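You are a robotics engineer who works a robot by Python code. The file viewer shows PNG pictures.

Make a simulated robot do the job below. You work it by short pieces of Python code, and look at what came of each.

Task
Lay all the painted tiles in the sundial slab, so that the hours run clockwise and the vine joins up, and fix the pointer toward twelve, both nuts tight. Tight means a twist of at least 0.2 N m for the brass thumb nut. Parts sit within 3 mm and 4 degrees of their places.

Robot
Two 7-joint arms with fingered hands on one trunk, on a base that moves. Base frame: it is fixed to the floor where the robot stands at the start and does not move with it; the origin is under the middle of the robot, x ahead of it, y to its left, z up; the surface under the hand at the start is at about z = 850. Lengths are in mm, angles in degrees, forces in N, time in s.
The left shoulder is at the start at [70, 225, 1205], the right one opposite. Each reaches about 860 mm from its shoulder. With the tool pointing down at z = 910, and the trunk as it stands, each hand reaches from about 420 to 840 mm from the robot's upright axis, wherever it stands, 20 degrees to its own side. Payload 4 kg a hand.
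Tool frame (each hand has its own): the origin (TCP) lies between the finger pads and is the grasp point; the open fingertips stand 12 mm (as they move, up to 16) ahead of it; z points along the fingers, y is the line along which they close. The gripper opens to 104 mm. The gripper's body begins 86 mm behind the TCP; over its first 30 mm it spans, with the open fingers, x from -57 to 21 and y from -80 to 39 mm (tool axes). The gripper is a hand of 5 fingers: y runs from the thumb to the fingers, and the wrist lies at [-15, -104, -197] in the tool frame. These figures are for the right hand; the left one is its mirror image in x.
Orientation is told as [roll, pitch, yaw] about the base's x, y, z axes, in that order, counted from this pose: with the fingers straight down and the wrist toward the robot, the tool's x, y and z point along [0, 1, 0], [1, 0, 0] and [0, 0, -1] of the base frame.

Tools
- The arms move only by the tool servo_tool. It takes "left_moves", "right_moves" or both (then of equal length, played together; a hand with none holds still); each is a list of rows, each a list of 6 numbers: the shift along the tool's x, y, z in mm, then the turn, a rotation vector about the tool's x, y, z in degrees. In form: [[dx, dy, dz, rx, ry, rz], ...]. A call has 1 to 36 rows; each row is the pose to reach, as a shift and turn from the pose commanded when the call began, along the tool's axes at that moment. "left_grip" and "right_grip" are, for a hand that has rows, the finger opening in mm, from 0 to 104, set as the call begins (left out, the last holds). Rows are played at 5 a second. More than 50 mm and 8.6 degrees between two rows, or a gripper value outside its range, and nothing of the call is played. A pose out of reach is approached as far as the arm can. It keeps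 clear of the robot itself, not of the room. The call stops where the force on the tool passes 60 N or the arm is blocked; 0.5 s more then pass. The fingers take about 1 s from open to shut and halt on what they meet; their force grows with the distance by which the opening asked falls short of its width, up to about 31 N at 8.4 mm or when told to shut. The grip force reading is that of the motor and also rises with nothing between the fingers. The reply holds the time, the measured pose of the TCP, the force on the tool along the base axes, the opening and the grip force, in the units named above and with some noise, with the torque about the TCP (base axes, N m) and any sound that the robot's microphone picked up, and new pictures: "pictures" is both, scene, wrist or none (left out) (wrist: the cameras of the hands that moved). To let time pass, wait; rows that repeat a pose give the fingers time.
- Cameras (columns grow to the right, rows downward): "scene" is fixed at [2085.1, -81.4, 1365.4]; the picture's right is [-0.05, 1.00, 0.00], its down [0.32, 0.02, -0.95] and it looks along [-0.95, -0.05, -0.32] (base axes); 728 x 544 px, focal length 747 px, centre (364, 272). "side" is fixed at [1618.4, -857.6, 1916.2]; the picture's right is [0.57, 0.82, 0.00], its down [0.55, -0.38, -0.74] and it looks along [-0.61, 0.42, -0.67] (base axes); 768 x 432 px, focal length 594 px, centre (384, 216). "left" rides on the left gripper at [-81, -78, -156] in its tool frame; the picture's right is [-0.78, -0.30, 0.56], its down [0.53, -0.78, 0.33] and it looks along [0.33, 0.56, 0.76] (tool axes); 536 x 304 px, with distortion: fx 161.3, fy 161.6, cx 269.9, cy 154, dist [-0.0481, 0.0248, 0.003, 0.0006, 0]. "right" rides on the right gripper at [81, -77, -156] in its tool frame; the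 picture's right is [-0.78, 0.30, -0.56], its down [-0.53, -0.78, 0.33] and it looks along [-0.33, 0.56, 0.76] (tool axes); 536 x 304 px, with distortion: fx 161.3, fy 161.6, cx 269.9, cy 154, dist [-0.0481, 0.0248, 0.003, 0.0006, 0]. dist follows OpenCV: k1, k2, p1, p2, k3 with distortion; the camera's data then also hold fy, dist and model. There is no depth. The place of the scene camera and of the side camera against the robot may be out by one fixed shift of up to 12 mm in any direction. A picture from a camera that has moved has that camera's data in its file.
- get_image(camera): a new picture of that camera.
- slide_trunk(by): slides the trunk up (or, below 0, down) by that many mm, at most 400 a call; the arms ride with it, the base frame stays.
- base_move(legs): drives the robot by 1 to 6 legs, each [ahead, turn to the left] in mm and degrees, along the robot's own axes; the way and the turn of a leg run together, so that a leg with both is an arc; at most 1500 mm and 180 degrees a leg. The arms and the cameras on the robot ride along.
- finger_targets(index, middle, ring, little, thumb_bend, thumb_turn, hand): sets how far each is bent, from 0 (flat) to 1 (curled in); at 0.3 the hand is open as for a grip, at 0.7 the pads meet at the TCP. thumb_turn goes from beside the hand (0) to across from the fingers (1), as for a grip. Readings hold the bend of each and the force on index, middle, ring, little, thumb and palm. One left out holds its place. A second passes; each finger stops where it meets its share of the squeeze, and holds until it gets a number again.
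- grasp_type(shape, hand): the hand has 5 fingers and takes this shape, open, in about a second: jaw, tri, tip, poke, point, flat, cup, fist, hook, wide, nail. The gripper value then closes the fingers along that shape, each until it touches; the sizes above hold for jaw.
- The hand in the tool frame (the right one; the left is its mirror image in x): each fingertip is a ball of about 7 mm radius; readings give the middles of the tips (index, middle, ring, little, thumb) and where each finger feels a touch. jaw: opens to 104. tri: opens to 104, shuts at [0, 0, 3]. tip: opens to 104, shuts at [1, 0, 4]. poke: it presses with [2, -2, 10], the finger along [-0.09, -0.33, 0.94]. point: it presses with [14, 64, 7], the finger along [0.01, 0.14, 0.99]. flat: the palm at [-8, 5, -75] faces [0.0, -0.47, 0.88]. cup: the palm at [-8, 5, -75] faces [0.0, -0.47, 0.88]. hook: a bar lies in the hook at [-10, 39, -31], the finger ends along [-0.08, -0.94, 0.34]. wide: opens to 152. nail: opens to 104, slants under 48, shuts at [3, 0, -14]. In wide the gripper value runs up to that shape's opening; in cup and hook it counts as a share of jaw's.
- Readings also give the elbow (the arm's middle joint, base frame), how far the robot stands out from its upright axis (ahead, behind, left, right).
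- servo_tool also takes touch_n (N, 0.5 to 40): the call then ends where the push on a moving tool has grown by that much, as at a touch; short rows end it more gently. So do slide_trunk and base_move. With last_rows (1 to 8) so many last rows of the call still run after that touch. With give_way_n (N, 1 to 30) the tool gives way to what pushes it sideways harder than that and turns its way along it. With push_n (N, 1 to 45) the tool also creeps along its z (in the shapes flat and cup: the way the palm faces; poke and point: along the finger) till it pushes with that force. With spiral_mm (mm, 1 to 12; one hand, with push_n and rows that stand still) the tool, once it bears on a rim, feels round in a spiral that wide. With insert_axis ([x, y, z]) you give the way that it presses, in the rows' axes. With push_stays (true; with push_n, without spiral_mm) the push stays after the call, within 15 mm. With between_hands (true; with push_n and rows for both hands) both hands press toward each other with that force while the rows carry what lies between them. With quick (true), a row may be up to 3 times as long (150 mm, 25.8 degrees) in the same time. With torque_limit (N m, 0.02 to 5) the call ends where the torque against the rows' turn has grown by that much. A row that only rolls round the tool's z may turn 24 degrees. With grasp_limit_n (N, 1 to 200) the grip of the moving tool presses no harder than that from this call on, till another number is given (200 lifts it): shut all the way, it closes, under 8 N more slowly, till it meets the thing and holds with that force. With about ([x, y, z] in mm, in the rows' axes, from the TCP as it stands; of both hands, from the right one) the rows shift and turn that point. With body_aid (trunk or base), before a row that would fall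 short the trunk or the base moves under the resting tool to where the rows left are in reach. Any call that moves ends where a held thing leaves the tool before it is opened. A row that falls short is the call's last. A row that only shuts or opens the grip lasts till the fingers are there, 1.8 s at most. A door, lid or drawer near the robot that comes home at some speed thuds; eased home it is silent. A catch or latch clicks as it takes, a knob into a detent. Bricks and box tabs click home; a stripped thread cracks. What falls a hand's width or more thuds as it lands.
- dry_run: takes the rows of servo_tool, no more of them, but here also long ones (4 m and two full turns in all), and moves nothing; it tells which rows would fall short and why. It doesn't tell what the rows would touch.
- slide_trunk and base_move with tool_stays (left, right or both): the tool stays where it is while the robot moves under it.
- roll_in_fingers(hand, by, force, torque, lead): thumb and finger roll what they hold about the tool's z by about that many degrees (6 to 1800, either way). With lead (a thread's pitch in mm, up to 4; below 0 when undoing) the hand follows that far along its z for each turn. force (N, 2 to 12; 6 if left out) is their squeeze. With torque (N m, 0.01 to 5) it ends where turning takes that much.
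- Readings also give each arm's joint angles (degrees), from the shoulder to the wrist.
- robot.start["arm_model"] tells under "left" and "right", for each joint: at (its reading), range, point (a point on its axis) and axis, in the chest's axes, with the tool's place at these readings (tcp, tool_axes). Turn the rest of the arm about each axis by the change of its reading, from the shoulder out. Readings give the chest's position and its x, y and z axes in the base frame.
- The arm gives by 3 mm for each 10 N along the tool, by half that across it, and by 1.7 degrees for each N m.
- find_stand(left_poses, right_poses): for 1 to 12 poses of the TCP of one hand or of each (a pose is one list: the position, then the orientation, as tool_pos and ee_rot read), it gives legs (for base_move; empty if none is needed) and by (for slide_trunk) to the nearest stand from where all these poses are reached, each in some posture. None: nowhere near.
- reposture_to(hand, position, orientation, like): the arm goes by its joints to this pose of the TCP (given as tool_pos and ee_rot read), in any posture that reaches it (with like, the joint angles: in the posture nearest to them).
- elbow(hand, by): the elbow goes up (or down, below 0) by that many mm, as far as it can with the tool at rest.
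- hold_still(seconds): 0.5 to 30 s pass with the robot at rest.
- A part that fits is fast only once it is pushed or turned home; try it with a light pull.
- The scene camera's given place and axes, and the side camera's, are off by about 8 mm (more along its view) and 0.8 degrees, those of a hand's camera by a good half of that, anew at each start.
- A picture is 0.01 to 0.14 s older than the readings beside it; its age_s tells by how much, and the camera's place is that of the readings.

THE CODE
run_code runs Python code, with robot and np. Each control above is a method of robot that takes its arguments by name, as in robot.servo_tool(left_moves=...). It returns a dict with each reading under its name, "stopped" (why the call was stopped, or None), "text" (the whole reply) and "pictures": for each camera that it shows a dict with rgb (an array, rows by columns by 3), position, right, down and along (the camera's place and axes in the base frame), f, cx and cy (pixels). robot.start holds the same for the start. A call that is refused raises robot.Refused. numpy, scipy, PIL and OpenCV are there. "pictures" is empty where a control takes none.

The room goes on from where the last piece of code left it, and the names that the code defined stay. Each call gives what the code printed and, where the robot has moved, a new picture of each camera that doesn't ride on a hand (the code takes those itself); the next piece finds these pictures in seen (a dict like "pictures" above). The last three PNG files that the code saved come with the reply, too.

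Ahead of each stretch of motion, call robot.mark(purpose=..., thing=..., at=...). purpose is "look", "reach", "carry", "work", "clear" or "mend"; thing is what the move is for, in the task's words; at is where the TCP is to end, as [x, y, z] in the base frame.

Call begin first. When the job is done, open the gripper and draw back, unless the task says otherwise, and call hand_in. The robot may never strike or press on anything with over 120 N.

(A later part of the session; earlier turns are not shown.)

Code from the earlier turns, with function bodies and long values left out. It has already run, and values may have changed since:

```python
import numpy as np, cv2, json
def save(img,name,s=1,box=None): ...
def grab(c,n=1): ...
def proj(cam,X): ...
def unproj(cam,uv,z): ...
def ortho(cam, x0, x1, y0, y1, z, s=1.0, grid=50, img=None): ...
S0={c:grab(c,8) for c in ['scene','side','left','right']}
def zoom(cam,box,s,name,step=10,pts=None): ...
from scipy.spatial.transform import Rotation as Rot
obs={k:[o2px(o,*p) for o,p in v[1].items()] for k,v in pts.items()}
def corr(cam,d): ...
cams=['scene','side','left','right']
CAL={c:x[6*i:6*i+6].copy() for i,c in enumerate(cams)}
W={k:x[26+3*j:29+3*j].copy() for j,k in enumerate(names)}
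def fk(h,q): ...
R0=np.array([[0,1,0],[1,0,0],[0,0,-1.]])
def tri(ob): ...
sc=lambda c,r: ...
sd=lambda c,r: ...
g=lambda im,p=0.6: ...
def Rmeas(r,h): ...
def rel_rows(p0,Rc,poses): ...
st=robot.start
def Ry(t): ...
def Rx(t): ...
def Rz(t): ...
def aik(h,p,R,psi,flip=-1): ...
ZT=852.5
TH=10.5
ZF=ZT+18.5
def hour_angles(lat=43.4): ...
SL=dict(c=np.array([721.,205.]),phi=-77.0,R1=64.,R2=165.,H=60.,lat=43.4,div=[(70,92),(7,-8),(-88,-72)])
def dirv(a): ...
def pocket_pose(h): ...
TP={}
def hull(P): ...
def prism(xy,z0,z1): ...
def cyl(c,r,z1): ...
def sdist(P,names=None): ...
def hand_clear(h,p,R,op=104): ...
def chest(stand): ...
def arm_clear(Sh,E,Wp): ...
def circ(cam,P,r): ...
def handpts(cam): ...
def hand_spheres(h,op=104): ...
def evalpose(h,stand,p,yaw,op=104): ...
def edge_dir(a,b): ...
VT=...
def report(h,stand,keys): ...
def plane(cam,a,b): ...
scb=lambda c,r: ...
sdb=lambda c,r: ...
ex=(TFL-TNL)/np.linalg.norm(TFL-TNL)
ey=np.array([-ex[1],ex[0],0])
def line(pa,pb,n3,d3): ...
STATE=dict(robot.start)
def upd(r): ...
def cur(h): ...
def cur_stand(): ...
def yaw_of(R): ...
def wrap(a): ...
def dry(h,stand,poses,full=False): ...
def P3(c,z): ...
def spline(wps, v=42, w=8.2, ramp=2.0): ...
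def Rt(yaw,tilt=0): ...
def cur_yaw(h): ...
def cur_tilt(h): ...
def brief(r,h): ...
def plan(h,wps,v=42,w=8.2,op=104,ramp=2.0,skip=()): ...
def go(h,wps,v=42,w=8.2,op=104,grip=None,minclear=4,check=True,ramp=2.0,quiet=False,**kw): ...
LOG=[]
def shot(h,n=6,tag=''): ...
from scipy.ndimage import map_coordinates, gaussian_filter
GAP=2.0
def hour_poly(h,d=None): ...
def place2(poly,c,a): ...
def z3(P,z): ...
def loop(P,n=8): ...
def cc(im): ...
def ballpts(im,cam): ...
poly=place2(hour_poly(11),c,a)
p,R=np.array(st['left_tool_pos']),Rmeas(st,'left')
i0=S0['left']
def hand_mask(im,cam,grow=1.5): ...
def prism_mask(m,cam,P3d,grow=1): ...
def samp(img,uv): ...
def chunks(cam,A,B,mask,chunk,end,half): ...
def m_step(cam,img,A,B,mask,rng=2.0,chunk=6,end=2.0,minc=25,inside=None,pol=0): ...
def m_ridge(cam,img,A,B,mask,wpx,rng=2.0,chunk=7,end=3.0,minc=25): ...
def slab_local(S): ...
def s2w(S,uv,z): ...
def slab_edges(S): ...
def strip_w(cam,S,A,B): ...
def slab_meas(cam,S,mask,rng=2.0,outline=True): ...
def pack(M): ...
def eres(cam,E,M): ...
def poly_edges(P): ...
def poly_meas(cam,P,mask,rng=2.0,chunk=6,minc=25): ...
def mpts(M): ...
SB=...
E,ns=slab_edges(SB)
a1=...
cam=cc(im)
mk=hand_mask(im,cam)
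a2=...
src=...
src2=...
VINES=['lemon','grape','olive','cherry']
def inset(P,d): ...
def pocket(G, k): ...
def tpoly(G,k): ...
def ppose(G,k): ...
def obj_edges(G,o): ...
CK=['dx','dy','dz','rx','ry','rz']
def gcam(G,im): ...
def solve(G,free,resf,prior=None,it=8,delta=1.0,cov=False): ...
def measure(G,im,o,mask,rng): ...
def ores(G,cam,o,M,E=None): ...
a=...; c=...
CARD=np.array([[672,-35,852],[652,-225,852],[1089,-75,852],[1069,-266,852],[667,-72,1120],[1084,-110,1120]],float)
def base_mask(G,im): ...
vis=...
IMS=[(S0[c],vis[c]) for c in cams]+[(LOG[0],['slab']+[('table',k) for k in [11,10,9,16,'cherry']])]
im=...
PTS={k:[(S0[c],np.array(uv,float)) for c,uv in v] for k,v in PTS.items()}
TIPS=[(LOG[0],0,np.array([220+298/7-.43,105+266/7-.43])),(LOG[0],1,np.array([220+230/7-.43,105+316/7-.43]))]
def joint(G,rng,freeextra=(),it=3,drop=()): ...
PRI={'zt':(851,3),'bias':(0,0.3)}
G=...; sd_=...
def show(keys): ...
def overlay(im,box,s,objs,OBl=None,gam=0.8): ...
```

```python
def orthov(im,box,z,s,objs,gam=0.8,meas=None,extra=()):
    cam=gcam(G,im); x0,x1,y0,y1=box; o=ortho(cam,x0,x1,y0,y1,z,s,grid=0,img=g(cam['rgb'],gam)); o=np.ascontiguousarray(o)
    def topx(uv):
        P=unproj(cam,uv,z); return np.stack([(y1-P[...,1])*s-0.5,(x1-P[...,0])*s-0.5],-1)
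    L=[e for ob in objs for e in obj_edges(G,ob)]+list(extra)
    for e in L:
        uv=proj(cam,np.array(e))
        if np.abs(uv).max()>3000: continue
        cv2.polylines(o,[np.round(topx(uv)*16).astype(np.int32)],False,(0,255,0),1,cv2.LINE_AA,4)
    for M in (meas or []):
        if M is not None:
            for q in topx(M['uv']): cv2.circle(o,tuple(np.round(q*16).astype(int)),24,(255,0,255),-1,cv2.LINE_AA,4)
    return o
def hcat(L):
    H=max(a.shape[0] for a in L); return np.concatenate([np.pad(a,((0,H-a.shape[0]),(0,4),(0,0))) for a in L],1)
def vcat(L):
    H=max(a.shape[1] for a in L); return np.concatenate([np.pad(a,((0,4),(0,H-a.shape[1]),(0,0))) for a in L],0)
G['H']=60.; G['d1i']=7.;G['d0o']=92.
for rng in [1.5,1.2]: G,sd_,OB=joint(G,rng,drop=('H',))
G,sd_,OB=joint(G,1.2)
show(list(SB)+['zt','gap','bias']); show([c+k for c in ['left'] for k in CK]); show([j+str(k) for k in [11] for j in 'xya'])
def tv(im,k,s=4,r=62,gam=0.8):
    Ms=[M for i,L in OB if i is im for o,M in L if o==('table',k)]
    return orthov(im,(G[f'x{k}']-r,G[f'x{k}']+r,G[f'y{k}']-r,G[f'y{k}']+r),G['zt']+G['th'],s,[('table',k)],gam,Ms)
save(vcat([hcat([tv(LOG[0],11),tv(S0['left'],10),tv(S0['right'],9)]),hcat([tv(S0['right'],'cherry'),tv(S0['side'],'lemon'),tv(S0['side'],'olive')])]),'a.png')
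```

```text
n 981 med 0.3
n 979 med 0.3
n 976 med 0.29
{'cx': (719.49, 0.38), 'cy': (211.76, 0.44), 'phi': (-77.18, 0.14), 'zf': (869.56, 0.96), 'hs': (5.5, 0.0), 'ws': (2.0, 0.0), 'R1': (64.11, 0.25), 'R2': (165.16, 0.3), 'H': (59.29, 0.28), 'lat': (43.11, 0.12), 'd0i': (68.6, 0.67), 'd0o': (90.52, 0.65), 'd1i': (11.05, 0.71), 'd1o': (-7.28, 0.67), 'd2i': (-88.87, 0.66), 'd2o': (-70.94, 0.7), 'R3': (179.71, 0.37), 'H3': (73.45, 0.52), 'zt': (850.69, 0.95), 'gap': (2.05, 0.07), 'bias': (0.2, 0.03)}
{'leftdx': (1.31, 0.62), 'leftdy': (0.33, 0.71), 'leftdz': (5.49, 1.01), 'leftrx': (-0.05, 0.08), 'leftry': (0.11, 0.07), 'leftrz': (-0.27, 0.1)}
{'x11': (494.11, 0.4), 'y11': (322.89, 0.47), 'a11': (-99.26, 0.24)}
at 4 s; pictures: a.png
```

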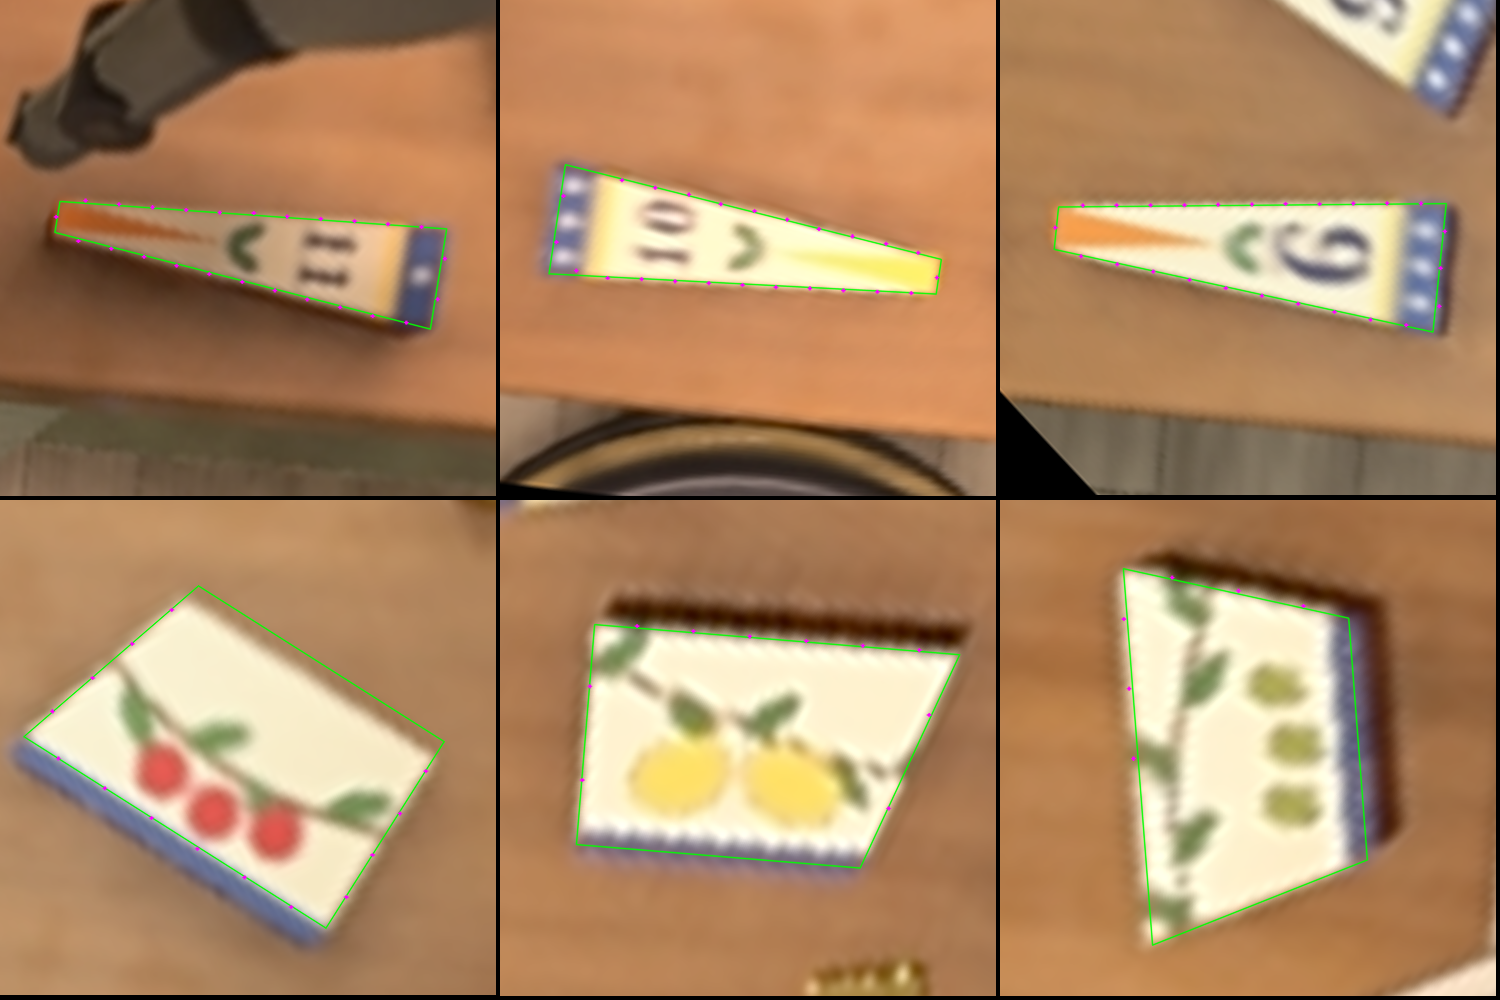

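```python
src3=r'''
def m_step(cam,img,A,B,mask,rng=2.0,chunk=6,end=2.0,minc=25,inside=None,pol=0,cdir=None):
    out=[]; s=np.arange(-rng-2.25,rng+2.26,0.125)
    if pol and cdir is None: cdir=(0,0.5,1)
    for t,uv,nr in chunks(cam,A,B,mask,chunk,end,1.5):
        if inside is not None and (proj(cam,inside)-uv[3])@nr>0: nr=-nr   # normal points outward
        pr=samp(img,uv[:,None]+nr*s[None,:,None]).mean(0)
        D=pr[20:]-pr[:-20]; sc_=s[10:-10]
        if cdir is None: gm=np.linalg.norm(D,axis=1)
        else: cd=-np.array(cdir,float)/np.linalg.norm(cdir); gm=np.clip(D@cd,0,None)
        i=int(np.argmax(gm*np.exp(-0.5*(sc_/(rng*1.2))**2)))
        if gm[i]<minc: continue
        for it in range(3):
            d=D[i]/np.linalg.norm(D[i]) if cdir is None else cd
            gr=np.gradient(pr@d); j=i+10
            w=np.clip(gr[j-10:j+11],0,None)**2; off=(w@s[j-10:j+11])/max(w.sum(),1e-9); i=int(np.clip(round((off-sc_[0])/0.125),0,len(sc_)-1))
        if abs(off)>rng: continue
        out.append((t,uv[3]+nr*off,nr,min(1,gm[i]/70)))
    return out
def tile_edges_local(G,k):
    P=tpoly(G,k)
    if k=='sun': return poly_edges(P),['sun']*len(P)
    bw=G['bwv'] if k in VINES else G['bwh']; f=1-bw/(P[1,0]-P[0,0]); a=P[0]+(P[1]-P[0])*f; b=P[3]+(P[2]-P[3])*f
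    return np.array([[P[0],a],[P[1],P[2]],[b,P[3]],[P[3],P[0]],[a,b],[a,P[1]],[P[2],b]]),['side','blue','side','side' if k in VINES else 'tip','band','blue','blue']
CD={'side':(0,0.6,1),'blue':(-0.8,0.1,1),'tip':(1,0.8,-0.2),'band':(1,0.8,0),'sun':(0.5,1,0)}
def obj_edges(G,o):
    if o=='slab': return slab_edges(G)[0]
    kind,k=o[:2]; E=tile_edges_local(G,k)[0].reshape(-1,2)
    if kind=='table': P=z3(place2(E,(G[f'x{k}'],G[f'y{k}']),G[f'a{k}']),G['zt']+G['th'])
    if kind=='laid': P=z3(place2(E,(G[f'lx{k}'],G[f'ly{k}']),G[f'la{k}']),G['zf']+G['th']+G.get(f'lz{k}',0))
    if kind=='free': P=z3(E,0)@(Rz(np.radians(G['fa']))@Ry(np.radians(G['fp']))@Rx(np.radians(G['fr']))).T+[G['fx'],G['fy'],G['fz']]
    return P.reshape(-1,2,3)
def measure(G,im,o,mask,rng,only=None):
    cam=gcam(G,im)
    if o=='slab': return slab_meas(cam,G,mask,rng)
    E=obj_edges(G,o); kinds=tile_edges_local(G,o[1])[1]; ctr=E[:4,0].mean(0) if o[1]!='sun' else E[:,0].mean(0); M=[]
    for i,((A,B),kd) in enumerate(zip(E,kinds)):
        if only and kd not in only: continue
        M+=[(i,)+m for m in m_step(cam,cam['rgbf'],A,B,mask,rng,5,end=1.2,inside=ctr,minc=18,cdir=CD[kd])]
    M=pack(M)
    if M is not None: M['b']=np.array([0. if kinds[i]=='blue' else 1. for i in M['i']]); M['w']*=np.array([0.6 if kinds[i] in('blue','tip') else 1. for i in M['i']])
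    return M
def ores(G,cam,o,M,E=None):
    r=eres(cam,obj_edges(G,o) if E is None else E,M)
    if o!='slab': r=r+G.get('bias',0)*M['w']*M['b']
    return r
'''
exec(src3); open('lib3.py','w').write(src3)
G.update(bwh=9.5,bwv=5.5)
for k,(c,a) in VT.items(): G[f'x{k}'],G[f'y{k}'],G[f'a{k}']=c[0],c[1]+2,a
for rng in [2,1.5,1.2]: G,sd_,OB=joint(G,rng,('bwh','bwv'))
show(list(SB)+['zt','gap','bias','bwh','bwv']); show([c+k for c in ['left'] for k in CK]); show([j+str(k) for k in [11] for j in 'xya'])
save(vcat([hcat([tv(LOG[0],11),tv(S0['left'],10),tv(S0['right'],9)]),hcat([tv(S0['right'],'cherry'),tv(S0['side'],'lemon'),tv(S0['side'],'olive')])]),'a.png')
p=robot.get_image(camera='right')['pictures']['right']
for q in (p,S0['right']): print(q['position'],q['right'],q['along'])
```

```text
Traceback (most recent call last):
  File "code23", line 52, in <module>
    for rng in [2,1.5,1.2]: G,sd_,OB=joint(G,rng,('bwh','bwv'))
                                     ~~~~~^^^^^^^^^^^^^^^^^^^^^
  File "code21", line 88, in joint
    OB=[(im,[(o,measure(G,im,o,im['mask'],rng)) for o in os_]) for im,os_ in IMS]
                ~~~~~~~^^^^^^^^^^^^^^^^^^^^^^^
numpy._core._exceptions._UFuncOutputCastingError: Cannot cast ufunc 'multiply' output from dtype('float64') to dtype('int64') with casting rule 'same_kind'
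at 4 s; pictures: none, as the robot has not moved
```

```python
def pack(M):
    if not M: return None
    return dict(i=np.array([m[0] for m in M]),t=np.array([m[1] for m in M],float),uv=np.array([m[2] for m in M],float),n=np.array([m[3] for m in M],float),w=np.array([m[4] for m in M],float))
for rng in [2,1.5,1.2]: G,sd_,OB=joint(G,rng,('bwh','bwv'))
show(list(SB)+['zt','gap','bias','bwh','bwv']); show([c+k for c in ['left'] for k in CK]); show([j+str(k) for k in [11] for j in 'xya'])
save(vcat([hcat([tv(LOG[0],11),tv(S0['left'],10),tv(S0['right'],9)]),hcat([tv(S0['right'],'cherry'),tv(S0['side'],'lemon'),tv(S0['side'],'olive')])]),'a.png')
p=robot.get_image(camera='right')['pictures']['right']
for q in (p,S0['right']): print(q['position'],q['right'],q['along'])
```

```text
n 1212 med 0.27
n 1218 med 0.27
n 1216 med 0.27
{'cx': (718.55, 0.35), 'cy': (211.52, 0.43), 'phi': (-77.13, 0.14), 'zf': (870.43, 0.94), 'hs': (5.5, 0.0), 'ws': (2.0, 0.0), 'R1': (63.04, 0.3), 'R2': (164.91, 0.29), 'H': (60.21, 0.22), 'lat': (43.04, 0.12), 'd0i': (70.0, 0.58), 'd0o': (92.09, 0.63), 'd1i': (10.13, 0.65), 'd1o': (-8.36, 0.68), 'd2i': (-87.99, 0.61), 'd2o': (-70.21, 0.71), 'R3': (179.44, 0.36), 'H3': (73.73, 0.52), 'zt': (851.51, 0.93), 'gap': (1.93, 0.06), 'bias': (0.25, 0.03), 'bwh': (11.23, 0.17), 'bwv': (6.58, 0.21)}
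{'leftdx': (1.5, 0.61), 'leftdy': (0.4, 0.69), 'leftdz': (5.04, 0.99), 'leftrx': (-0.07, 0.08), 'leftry': (0.08, 0.07), 'leftrz': (-0.29, 0.1)}
{'x11': (493.79, 0.4), 'y11': (323.33, 0.45), 'a11': (-99.21, 0.24)}
[ 427.8 -252.4 1280.1] [ 0.2967 -0.7768  0.5554] [ 0.5546 -0.3333 -0.7625]
[ 427.5 -252.3 1280.3] [ 0.2966 -0.7767  0.5556] [ 0.5547 -0.3334 -0.7623]
at 4 s; pictures: a.png
```

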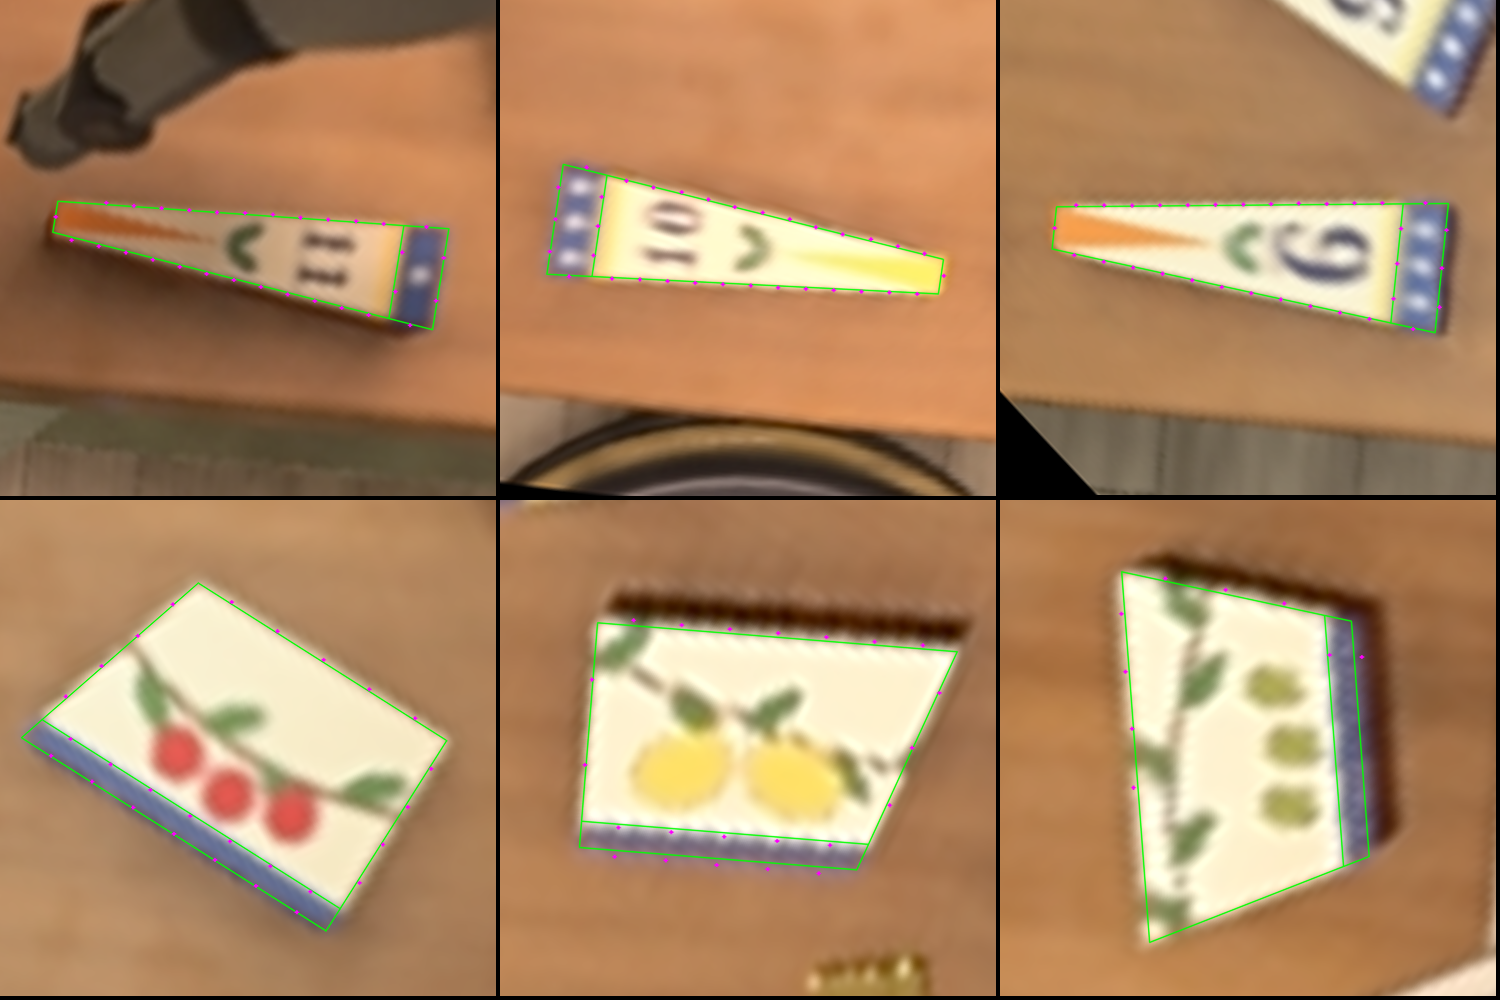

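```python
def tips_mid(h):
    T=np.array(STATE[h+'_fingertips']); return (T[4]+(T[0]+T[1])/2)/2
def tips_world(h):
    p,R=cur(h); return p+np.array(STATE[h+'_fingertips'])[[0,1,4]]@R.T
h='left'; c=np.array([G['x11'],G['y11']]); a=G['a11']; TILT=0.6
m=tips_mid(h); tg=c-(Rt(a)@np.array([m[0],m[1],0]))[:2]
r=go(h,[(P3(tg,885),a,TILT),(P3(tg,872),a,TILT)],v=18)
r=go(h,[(P3(tg,858),a,TILT)],v=2.5,ramp=1,touch_n=2.0)
print(np.round(tips_world(h),1)); 
im=shot(h,6,'down11'); im['cam']='left'
save(hcat([zoom(g(im['rgb'],0.7),(220,115,330,260),6,None,pts=ballpts(im,gcam(G,im))),overlay(im,(220,115,330,260),6,[('table',11)])]),'a.png')
p,R=im['tcp']; print(R.T@(im['position']-p),R.T@im['right'],R.T@im['down'],R.T@im['along'])
```

```text
rows 2 clear (np.float64(262.2), 'cardfoot', 0)
t 5.0 stop: None | left [495.5, 322.1, 872.0] [0.0, 0.5, -98.8] F [0.1, -0.3, 0.2] M [-0.05, 0.01, -0.01] gap 102.1 gf 0.0 ff [0.0, 0.0, 0.0, 0.1, 0.1, 0.0]
   q [36.4, 47.7, -27.4, 80.8, 91.0, -96.3, -82.7] elbow [217.7, 464.1, 1031.6] base [-1.8, -3.2, -0.0] chest [-0.8, -1.6, 1205.7]
    ["left joints allow a turn about the tool's z of: [110.0, -160.0]"]
rows 7 clear (np.float64(262.3), 'cardfoot', 6)
t 7.0 stop: stopped in row 7 (left hand): the force on the tool changed by as much as was asked; the commanded pose now lies on the row's line, as far along as the tool got | left [493.4, 322.6, 862.2] [-0.5, 0.5, -99.2] F [1.1, 0.1, 0.0] M [-0.02, -0.03, -0.01] gap 102.1 gf 0.0 ff [0.0, 0.7, 0.1, 0.0, 0.0, 0.1]
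   q [35.9, 47.3, -27.8, 79.7, 90.7, -96.1, -84.1] elbow [221.7, 461.8, 1029.0] base [-1.8, -3.2, -0.0] chest [-1.0, -1.8, 1205.7]
    ['left_touch: [-, [13.2, 61.2, 11.6], -, -, -]', "left joints allow a turn about the tool's z of: [110.0, -160.0]"]
[[475.8 267.4 858. ]
 [493.2 263.4 857.8]
 [502.7 381.7 860.8]]
[ -83.24306565  -79.16343589 -154.29453146] [-0.77477993 -0.29785177  0.55760256] [ 0.53671843 -0.77616696  0.33111495] [0.33406055 0.55580669 0.76119262]
at 7 s; pictures: scene, side, a.png
```

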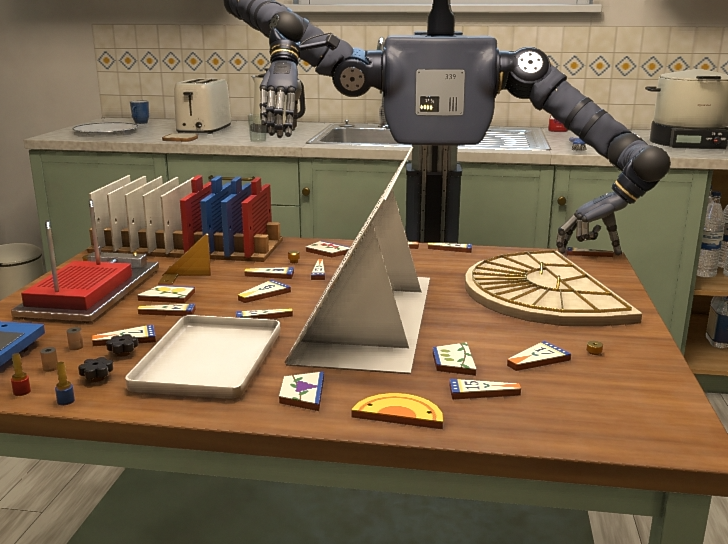

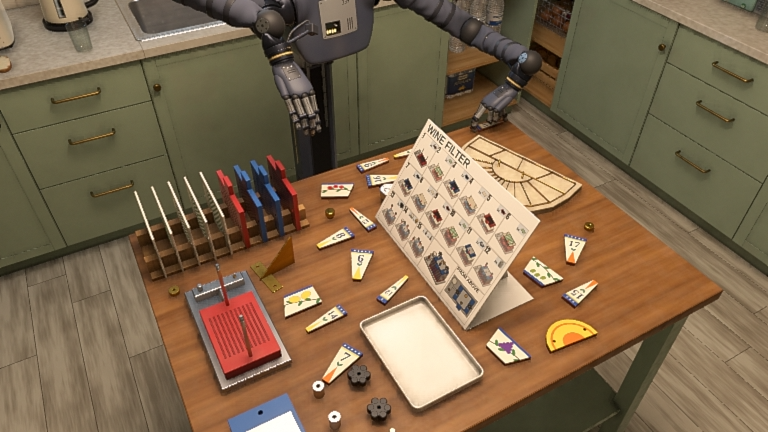

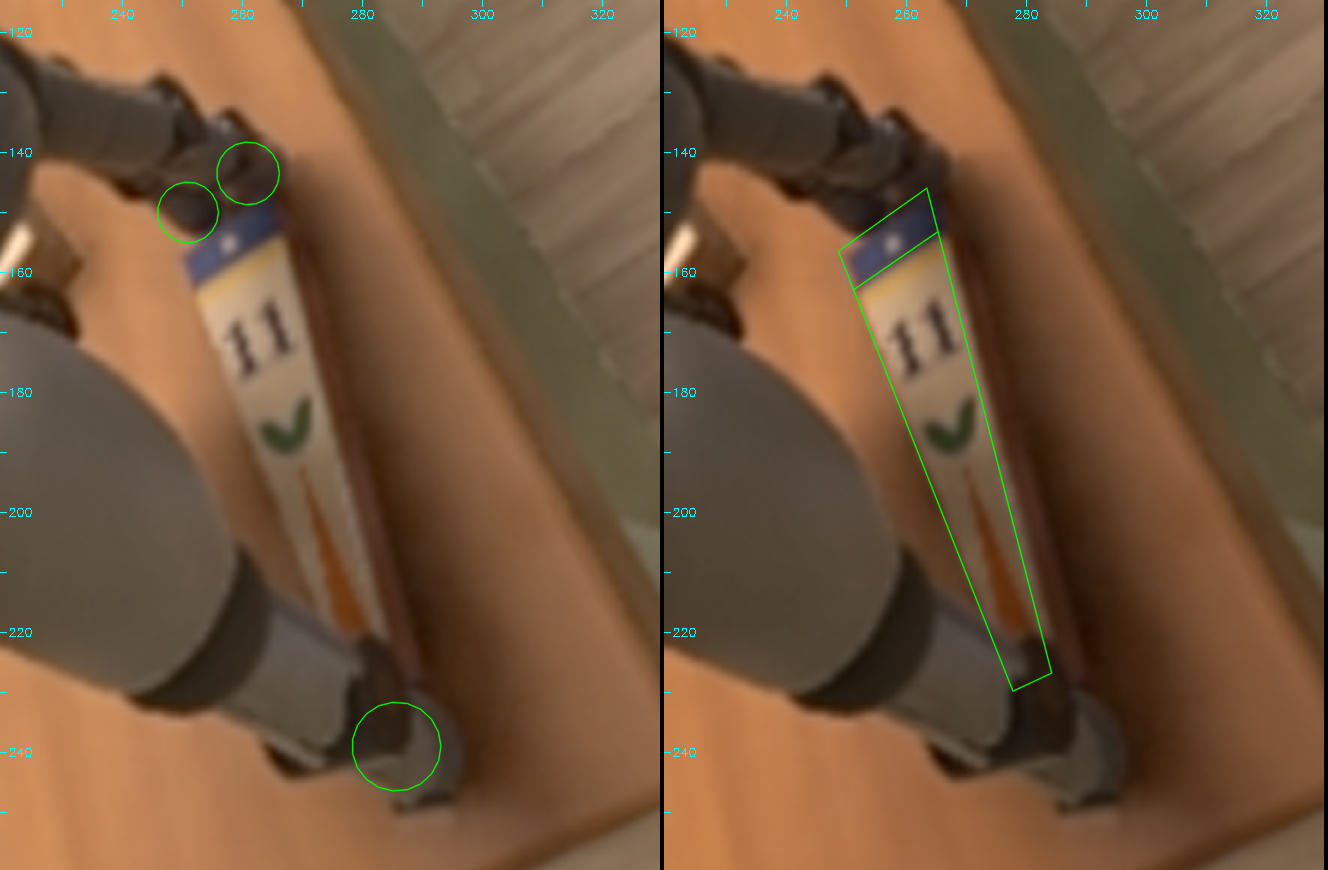

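```python
def camR(c): 
    R=np.stack([c['right'],c['down'],c['along']],1); U,_,Vt=np.linalg.svd(R); return U@Vt
def eul(R): return np.round(Rot.from_matrix(R@R0.T).as_euler('xyz',degrees=True),2)
Rn=camR(S0['left']); Mn=R0.T@Rn
for im,q in [(S0['left'],st['left_joint angles']),(LOG[0],[38.7,48.9,-26.4,83.4,93.2,-99.0,-79.3]),(LOG[1],STATE['left_joint angles'])]:
    R=camR(im)@Mn.T; p=im['position']-R@np.array([-81,-78,-156.]); t,Rf,_,_=fk('left',q)
    print('cam',np.round(p,1),eul(R),'read',im['tcp'][0],eul(im['tcp'][1]),'fk',np.round(t+[-1,-2,1205.6],1),eul(Rf))
print(STATE['left_bend'],STATE['left_fingertips'])
```

```text
cam [ 595.3  111.6 1104.7] [0. 0. 0.] read [ 595.7  111.4 1106.1] [0.1 0.  0.1] fk [ 594.3  109.8 1106.9] [ 0.02  0.01 -0.02]
cam [493.  320.2 905.7] [  0.18   0.12 -98.61] read [493.7 320.4 906.9] [  0.3   0.2 -98.9] fk [492.6 318.1 907.5] [  0.16   0.2  -98.96]
cam [491.7 324.2 860.6] [ -0.4    0.53 -99.17] read [493.4 322.6 862.2] [ -0.5   0.5 -99.2] fk [491.8 320.1 862.7] [ -0.41   0.43 -99.37]
[0.31, 0.3, 0.95, 0.96, 0.3, 0.97] [[-8.5, 57.3, 3.8], [9.3, 58.5, 3.8], [24.8, -7.2, -55.0], [36.1, -8.4, -61.8], [-0.3, -59.8, 1.9]]
at 7 s; pictures: none, as the robot has not moved
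```

```python
MOUNT={h:(R0.T@(S0[h]['position']-np.array(st[h+'_tool_pos'])),R0.T@camR(S0[h])) for h in ['left','right']}
def tool_from_cam(h,c):
    R=camR(c)@MOUNT[h][1].T; return c['position']-R@MOUNT[h][0],R
def cur(h):
    return tool_from_cam(h,robot.get_image(camera=h)['pictures'][h])
SID=[None]
def shot(h,n=5,tag=''):
    robot.get_image(camera=h)
    c=grab(h,n); c.update(hand=h,cam=h,tag=tag,tcp=tool_from_cam(h,c),tips=np.array(STATE[h+'_fingertips']),stand=cur_stand(),t=STATE['t'],sid=SID[0]); c['mask']=hand_mask(c,gcam(G,c)); LOG.append(c); return c
for im in LOG+[S0['left'],S0['right']]: im['tcp']=tool_from_cam(im['hand'],im); im['mask']=base_mask(G,im)
def brief(r,h):
    p,R=cur(h)
    print('t',r['t'],'stop:',(r['stopped'] or '')[:75],'|',h,np.round(p,1),'yaw %.1f'%yaw_of(R),'rp',eul(R)[:2],'(read',r[h+'_tool_pos'],') F',r[h+'_ft_force'],'gap',r[h+'_finger_gap'],'gf',r[h+'_grip_force'],'ff',r[h+'_finger forces'])
    ex=[l for l in r['text'].split('\n') if not any(l.startswith(k) for k in list(robot.start.keys())+['left joints allow','right joints allow'])]
    print('   q',np.round(r[h+'_joint angles']).astype(int),'elbow',np.round(r[h+'_elbow']),ex if ex else '')
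def fit_tile(im,k,kind='table',rngs=(3,2,1.3),free='xya',mask=None,verbose=True):
    global G
    o=(kind,k); keys=[('' if kind=='table' else 'l')+j+str(k) for j in free]; G0=dict(G); G1=dict(G)
    for rng in rngs:
        M=measure(G1,im,o,im['mask'] if mask is None else mask,rng); cam=gcam(G1,im)
        G1,sd1=solve(G1,keys,lambda Gx:ores(Gx,cam,o,M)/0.3,{q:(G0[q],4) for q in keys},it=3,cov=True)
    r=ores(G1,cam,o,M)
    if verbose: print(kind,k,[(round(G1[q],2),round(G1[q]-G0[q],2),round(sd1[q],2)) for q in keys],'n',len(r),'rms %.2f'%np.sqrt(np.mean(np.minimum(r**2,1))))
    G=G1; return M
h='left'; Gk=dict(G); M=fit_tile(LOG[1],11)
p,R=cur(h); print('tile in tool',np.round(R.T@(np.array([G['x11'],G['y11'],G['zt']+G['th']])-p),2),np.round(p,1))
TILT=-0.5
c=np.array([G['x11'],G['y11']]); a=G['a11']; m=tips_mid(h); tg=c-(Rt(a)@np.array([m[0],m[1],0]))[:2]; print(tg)
```

```text
table 11 [(np.float64(492.89), np.float64(-0.9), np.float64(0.13)), (np.float64(325.21), np.float64(1.88), np.float64(0.32)), (np.float64(-99.18), np.float64(0.03), np.float64(0.3))] n 22 rms 0.09
tile in tool [ 1.21 -1.61  0.02] [491.4 323.8 862. ]
[492.68768217 324.27593369]
at 7 s; pictures: none, as the robot has not moved
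```

```python
for k in (10,9,16):
    for im in LOG[:2]:
        Gs=dict(G); 
        try: fit_tile(im,k)
        except Exception as e: print(e)
        G=Gs
for im in LOG[:2]:
    cam=gcam(G,im); T0=np.array([G['tabNLx'],G['tabNLy'],G['zt']])
    for nm,A,B,nrm in [('near',T0-ey*10,T0-ey*500,-ex),('left',T0+ex*10,T0+ex*110,ey)]:
        Ms=m_step(cam,cam['rgbf'],A,B,im['mask'],3,chunk=15,inside=(A+B)/2-nrm*30,cdir=(1,0.3,0),minc=8)
        print(nm,[round((unproj(cam,m[1],G['zt'])-T0)@nrm,1) for m in Ms])
bx=(440,600,180,420)
save(hcat([orthov(im,bx,G['zt'],3.2,[]) for im in LOG[:2]]),'a.png')
```

```text
table 10 [(np.float64(473.89), np.float64(1.69), np.float64(0.37)), (np.float64(16.13), np.float64(-0.44), np.float64(1.13)), (np.float64(81.84), np.float64(0.3), np.float64(0.94))] n 8 rms 0.12
table 10 [(np.float64(472.14), np.float64(-0.05), np.float64(0.41)), (np.float64(19.95), np.float64(3.38), np.float64(1.16)), (np.float64(81.56), np.float64(0.02), np.float64(1.05))] n 8 rms 0.17
table 9 [(np.float64(461.89), np.float64(2.36), np.float64(0.52)), (np.float64(-102.18), np.float64(0.07), np.float64(1.78)), (np.float64(-95.81), np.float64(0.11), np.float64(1.46))] n 6 rms 0.10
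table 9 [(np.float64(459.78), np.float64(0.25), np.float64(0.62)), (np.float64(-97.84), np.float64(4.4), np.float64(1.97)), (np.float64(-95.71), np.float64(0.21), np.float64(2.0))] n 5 rms 0.10
table 16 [(np.float64(537.87), np.float64(1.75), np.float64(0.95)), (np.float64(-117.33), np.float64(1.27), np.float64(1.33)), (np.float64(-115.06), np.float64(0.15), np.float64(1.82))] n 10 rms 0.19
table 16 [(np.float64(535.38), np.float64(-0.74), np.float64(0.84)), (np.float64(-112.21), np.float64(6.39), np.float64(1.21)), (np.float64(-116.25), np.float64(-1.04), np.float64(1.71))] n 12 rms 0.15
near [np.float64(-0.8), np.float64(-1.1), np.float64(-1.3), np.float64(-1.1), np.float64(-1.4), np.float64(-1.6), np.float64(-1.5), np.float64(-1.7), np.float64(-2.1), np.float64(-2.2), np.float64(-2.3), np.float64(-2.2), np.float64(-2.5)]
left [np.float64(0.1), np.float64(0.1), np.float64(0.5), np.float64(0.7)]
near [np.float64(0.2), np.float64(0.0), np.float64(0.2), np.float64(0.0), np.float64(-0.2), np.float64(-0.2), np.float64(-0.2), np.float64(-0.1), np.float64(-0.4), np.float64(-0.3), np.float64(-0.5), np.float64(-0.2), np.float64(-0.4)]
left [np.float64(1.7), np.float64(1.6), np.float64(2.0), np.float64(2.1)]
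at 7 s; pictures: a.png
```

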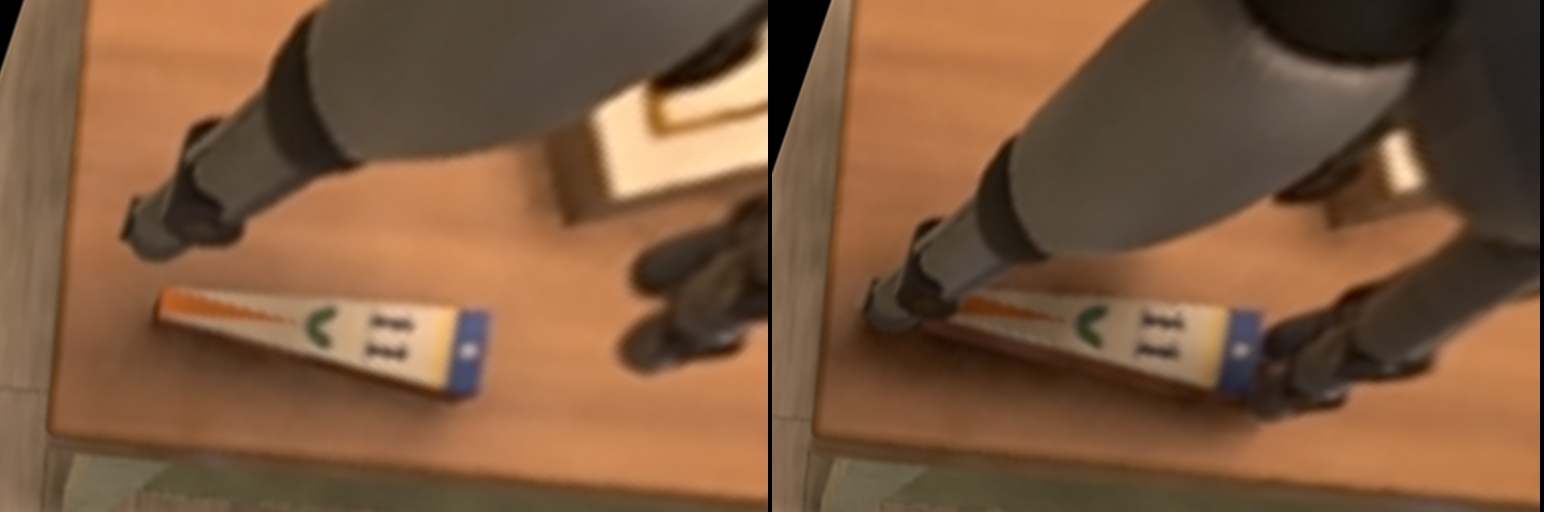

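```python
h='left'
r=go(h,[(P3(tg,861.6),a,TILT)],v=3,ramp=1,check=False)
r=upd(robot.servo_tool(left_moves=[[0]*6]*2,left_grip=93)); brief(r,h); print(r['left_fingertips'],r.get('left_touch'))
imc=shot(h,6,'closed11')
robot.mark(purpose='carry',thing='hour tile 11',at=[round(v) for v in P3(ppose(G,11)[0],G['zf']+11)])
p,R=cur(h)
r=go(h,[(p+[0,0,45],cur_yaw(h),TILT)],v=16,ramp=2)
iml=shot(h,6,'lift11')
save(hcat([zoom(g(i['rgb'],0.7),(220,115,330,260),6,None) for i in (imc,iml)]),'a.png')
```

```text
rows 1 clear (np.float64(264.9), 'cardfoot', 0)
t 7.6 stop:  | left [493.4 323.9 862.2] yaw -99.3 rp [ 0.11 -0.3 ] (read [493.9, 322.8, 862.0] ) F [-0.8, 0.4, -0.7] gap 102.2 gf 0.1 ff [0.0, 0.0, 0.0, 0.0, 0.0, 0.0]
   q [ 36  47 -27  79  91 -96 -85] elbow [ 219.  462. 1027.] 
t 8.7 stop:  | left [493.6 323.6 862. ] yaw -99.3 rp [ 0.07 -0.27] (read [494.1, 322.5, 861.9] ) F [-0.1, 1.0, 0.2] gap 93.2 gf 0.1 ff [1.5, 1.2, 0.0, 0.1, 2.8, 0.0]
   q [ 36  47 -27  79  91 -96 -85] elbow [ 219.  462. 1027.] ['left_mean force: [0.04, 0.02, 0.04]', 'left_touch: [[-9.5, 48.6, 0.0], [9.3, 48.5, 3.9], -, -, [-0.2, -49.4, -1.4]]', 'right_mean force: [-0.01, -0.17, -0.04]']
[[-7.5, 55.3, 3.9], [9.4, 55.0, 4.3], [24.8, -7.2, -55.0], [36.1, -8.4, -61.8], [0.3, -55.4, 1.8]] [[-9.5, 48.6, 0.0], [9.3, 48.5, 3.9], None, None, [-0.2, -49.4, -1.4]]
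rows 4 clear (np.float64(264.1), 'cardfoot', 0)
t 10.0 stop:  | left [493.  322.8 907.3] yaw -99.2 rp [ 0.1  -0.31] (read [495.3, 324.2, 908.3] ) F [0.1, 0.0, 0.7] gap 94.2 gf 0.1 ff [0.0, 0.0, 0.0, 0.0, 0.0, 0.0]
   q [  39   49  -26   82   93 -100  -80] elbow [ 224.  466. 1045.]
at 10 s; pictures: scene, side, a.png
```

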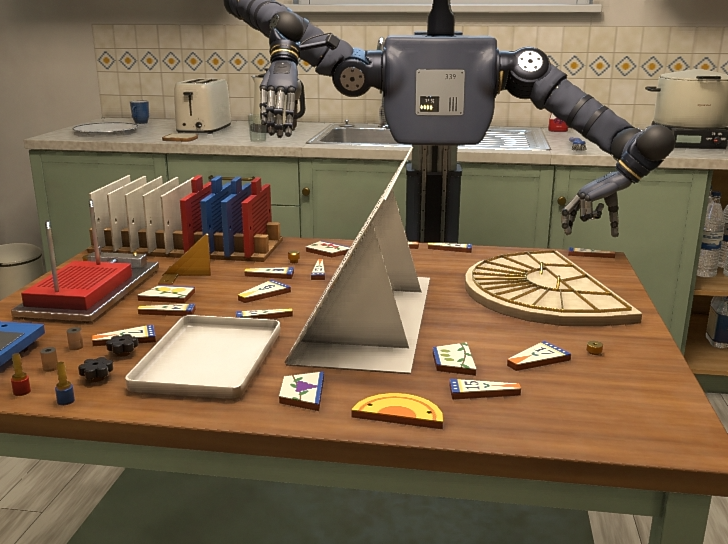

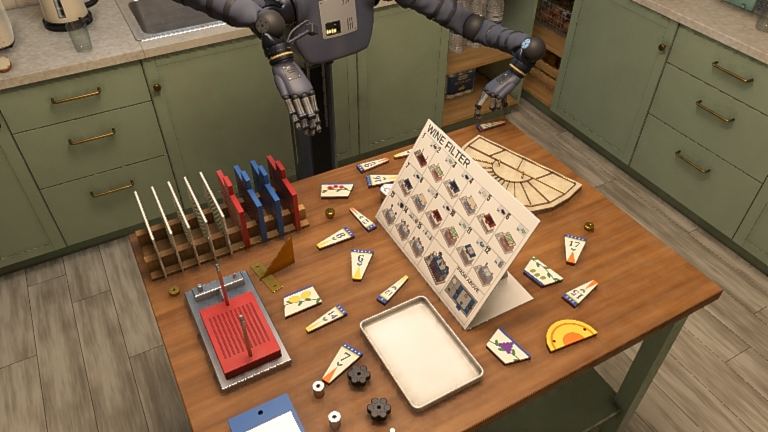

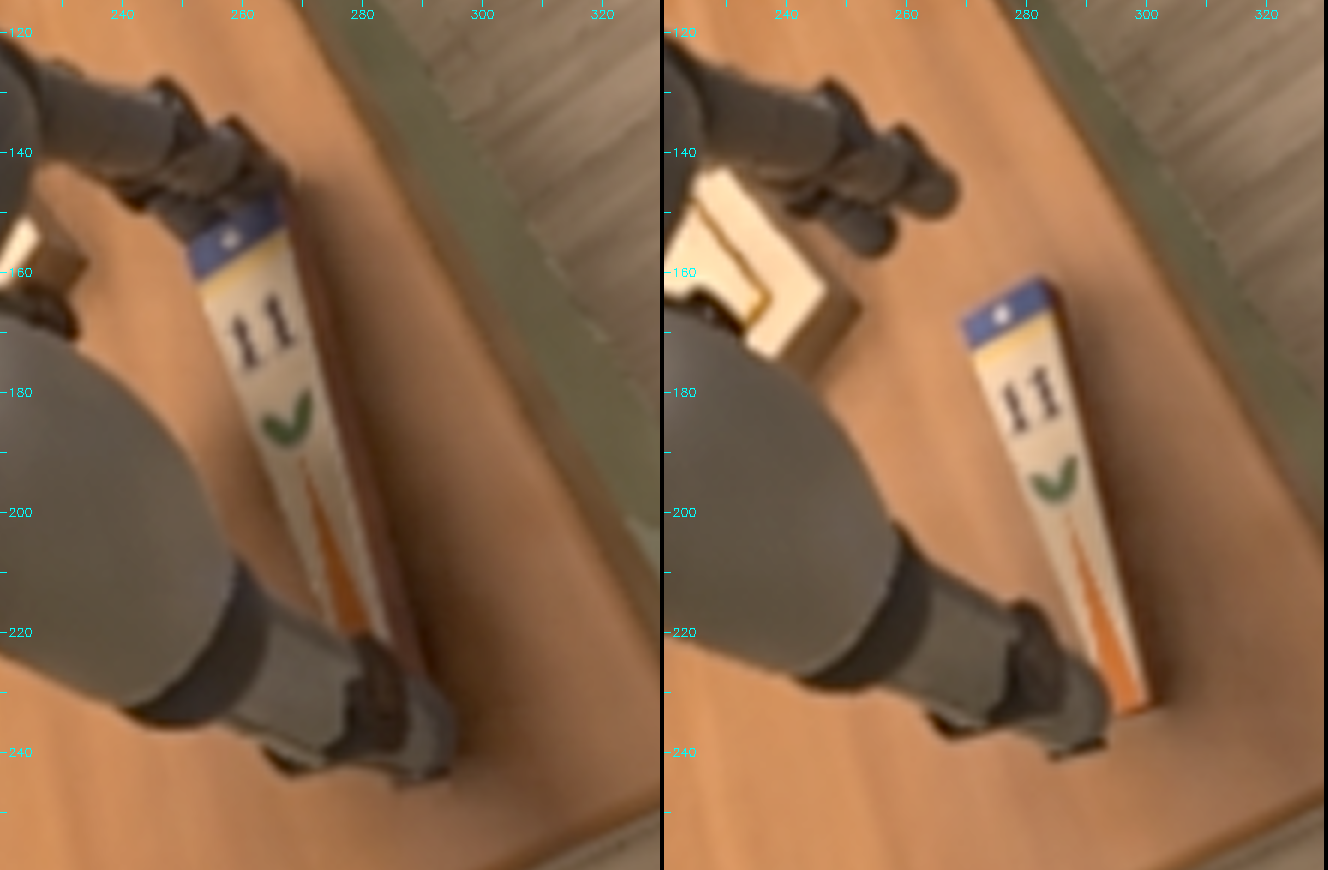

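```python
sc1=grab('scene',6); sc1['cam']='scene'; sd1=grab('side',6); sd1['cam']='side'
p,R=cur('left'); T=p+np.array(STATE['left_fingertips'])[[0,1,4]]@R.T
cam=gcam(G,sc1); cam2=gcam(G,sd1)
save(hcat([zoom(g(sc1['rgb'],0.6),(545,165,645,265),8,None,pts=[proj(cam,t)[None] for t in T]),zoom(g(sd1['rgb'],0.6),(460,60,540,140),9,None,pts=[proj(cam2,t)[None] for t in T])]),'a.png')
print(STATE['left_fingertips'],STATE['left_bend'])
fit_tile(imc,11); p,R=imc['tcp']; print('closed: tile in tool',np.round(R.T@(np.array([G['x11'],G['y11'],G['zt']+G['th']])-p),2))
fit_tile(iml,11,rngs=(4,3,2,1.3)); p,R=iml['tcp']; print('now: tile in tool',np.round(R.T@(np.array([G['x11'],G['y11'],G['zt']+G['th']])-p),2))
```

```text
[[-9.5, 51.7, 4.2], [9.5, 53.7, 3.2], [25.4, -7.7, -56.5], [35.7, -7.6, -63.3], [-0.4, -52.5, 4.3]] [0.35, 0.35, 0.96, 0.97, 0.33, 0.98]
table 11 [(np.float64(494.08), np.float64(1.19), np.float64(0.12)), (np.float64(324.02), np.float64(-1.18), np.float64(0.32)), (np.float64(-99.22), np.float64(-0.04), np.float64(0.29))] n 21 rms 0.11
closed: tile in tool [ 0.4  -0.52 -0.05]
table 11 [(np.float64(498.62), np.float64(4.53), np.float64(0.12)), (np.float64(325.25), np.float64(1.23), np.float64(0.3)), (np.float64(-102.06), np.float64(-2.83), np.float64(0.24))] n 27 rms 0.06
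now: tile in tool [ 5.11 -3.53 45.24]
at 10 s; pictures: a.png
```

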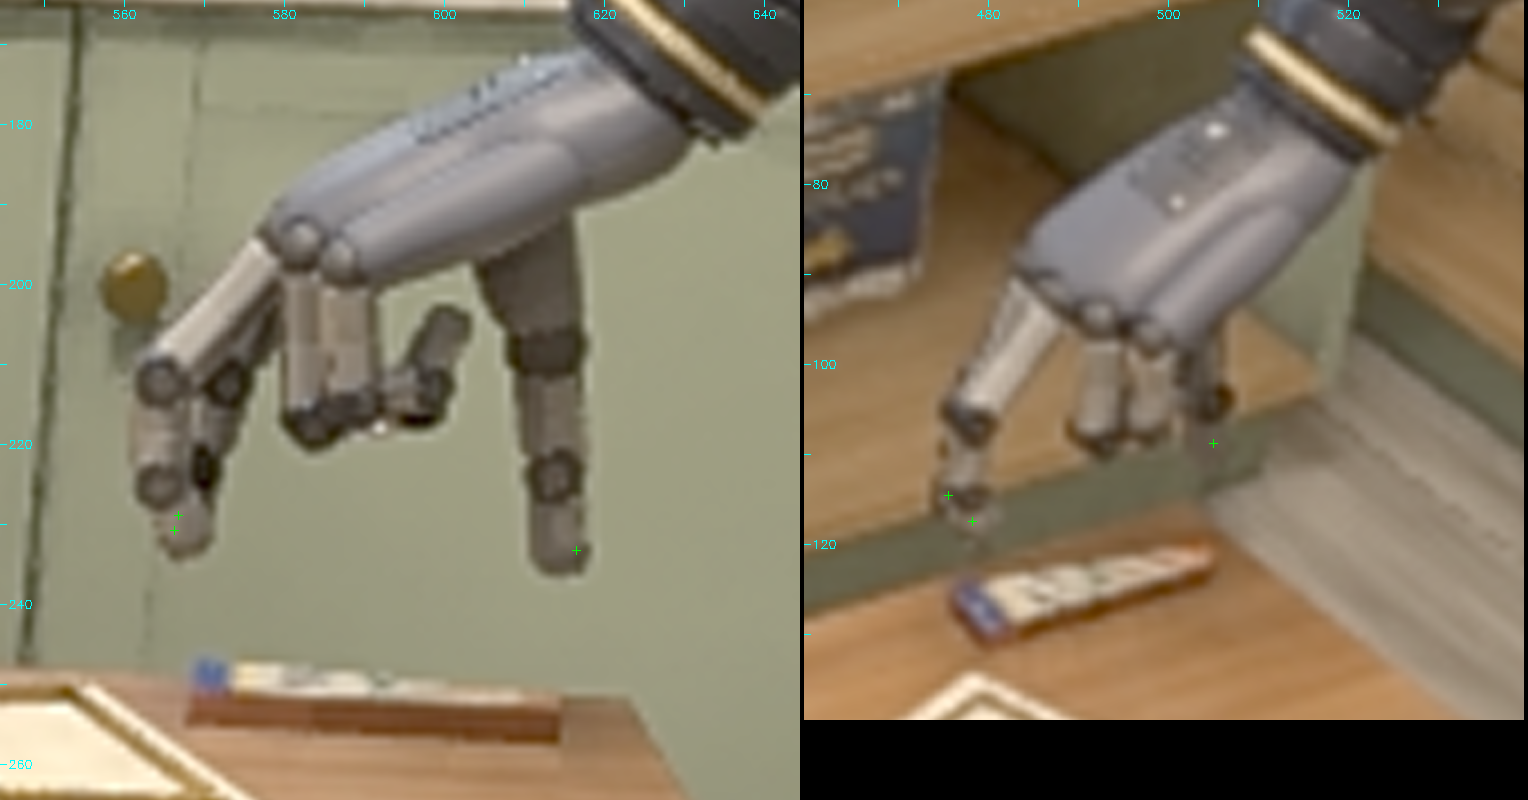

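```python
h='left'; TILT=-1.0
c=np.array([G['x11'],G['y11']]); a=G['a11']; tg=c-(Rt(a)@np.array([0.2,-0.9,0]))[:2]
robot.mark(purpose='mend',thing='hour tile 11',at=[round(v) for v in P3(tg,862)])
r=go(h,[(P3(tg,880),a,TILT),(P3(tg,858),a,TILT)],v=4.5,ramp=1.5,grip=104,touch_n=2.5)
print(r['left_fingertips'])
r=upd(robot.servo_tool(left_moves=[[0]*6]*3,left_grip=80,grasp_limit_n=14)); brief(r,h); print(r['left_fingertips'],r['left_bend'])
imc=shot(h,6,'closed11')
fit_tile(imc,11); p,R=imc['tcp']; print('closed: tile in tool',np.round(R.T@(np.array([G['x11'],G['y11'],G['zt']+G['th']])-p),2))
sc1=grab('scene',6)
save(hcat([zoom(g(imc['rgb'],0.7),(220,115,330,260),6,None),zoom(g(sc1['rgb'],0.6),(545,190,645,275),8,None)]),'a.png')
```

```text
rows 13 clear (np.float64(263.4), 'cardfoot', 0)
t 13.2 stop: stopped in row 13 (left hand): the force on the tool changed by as much as  | left [497.6 324.9 860.9] yaw -102.1 rp [-0.12 -1.28] (read [498.9, 323.5, 859.7] ) F [-0.7, -0.1, 1.5] gap 101.1 gf 0.0 ff [0.0, 0.9, 0.0, 0.0, 0.1, 0.1]
   q [ 38  46 -28  76  91 -98 -89] elbow [ 230.  456. 1030.] ['left_touch: [-, [13.4, 62.1, 11.4], -, -, -]']
[[-9.3, 57.9, 3.2], [8.9, 58.9, 4.2], [25.4, -6.6, -54.9], [35.6, -7.8, -62.9], [0.4, -60.1, 0.7]]
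t 14.5 stop:  | left [497.3 323.4 861.7] yaw -102.0 rp [-0.18 -1.13] (read [499.0, 324.2, 860.3] ) F [-0.1, -0.9, 1.6] gap 95.9 gf 13.0 ff [9.2, 6.3, 0.0, 0.1, 14.4, 0.0]
   q [ 38  46 -28  76  91 -98 -88] elbow [ 229.  456. 1029.] ['left_mean force: [0.06, 0.05, 1.47]', 'left_touch: [[-9.0, 50.0, -0.1], [8.8, 52.0, 5.4], -, -, [0.6, -47.3, -0.1]]', 'right_mean force: [0.18, 0.28, 0.23]']
[[-9.0, 55.0, 4.1], [8.9, 55.0, 3.3], [25.1, -7.2, -62.6], [36.1, -6.5, -68.0], [0.1, -53.4, 3.4]] [0.33, 0.33, 1.0, 1.0, 0.33, 0.98]
table 11 [(np.float64(498.19), np.float64(-0.43), np.float64(0.43)), (np.float64(323.77), np.float64(-1.48), np.float64(1.47)), (np.float64(-101.85), np.float64(0.21), np.float64(0.37))] n 17 rms 0.07
closed: tile in tool [ 0.82 -0.54 -0.3 ]
at 15 s; pictures: scene, side, a.png
```

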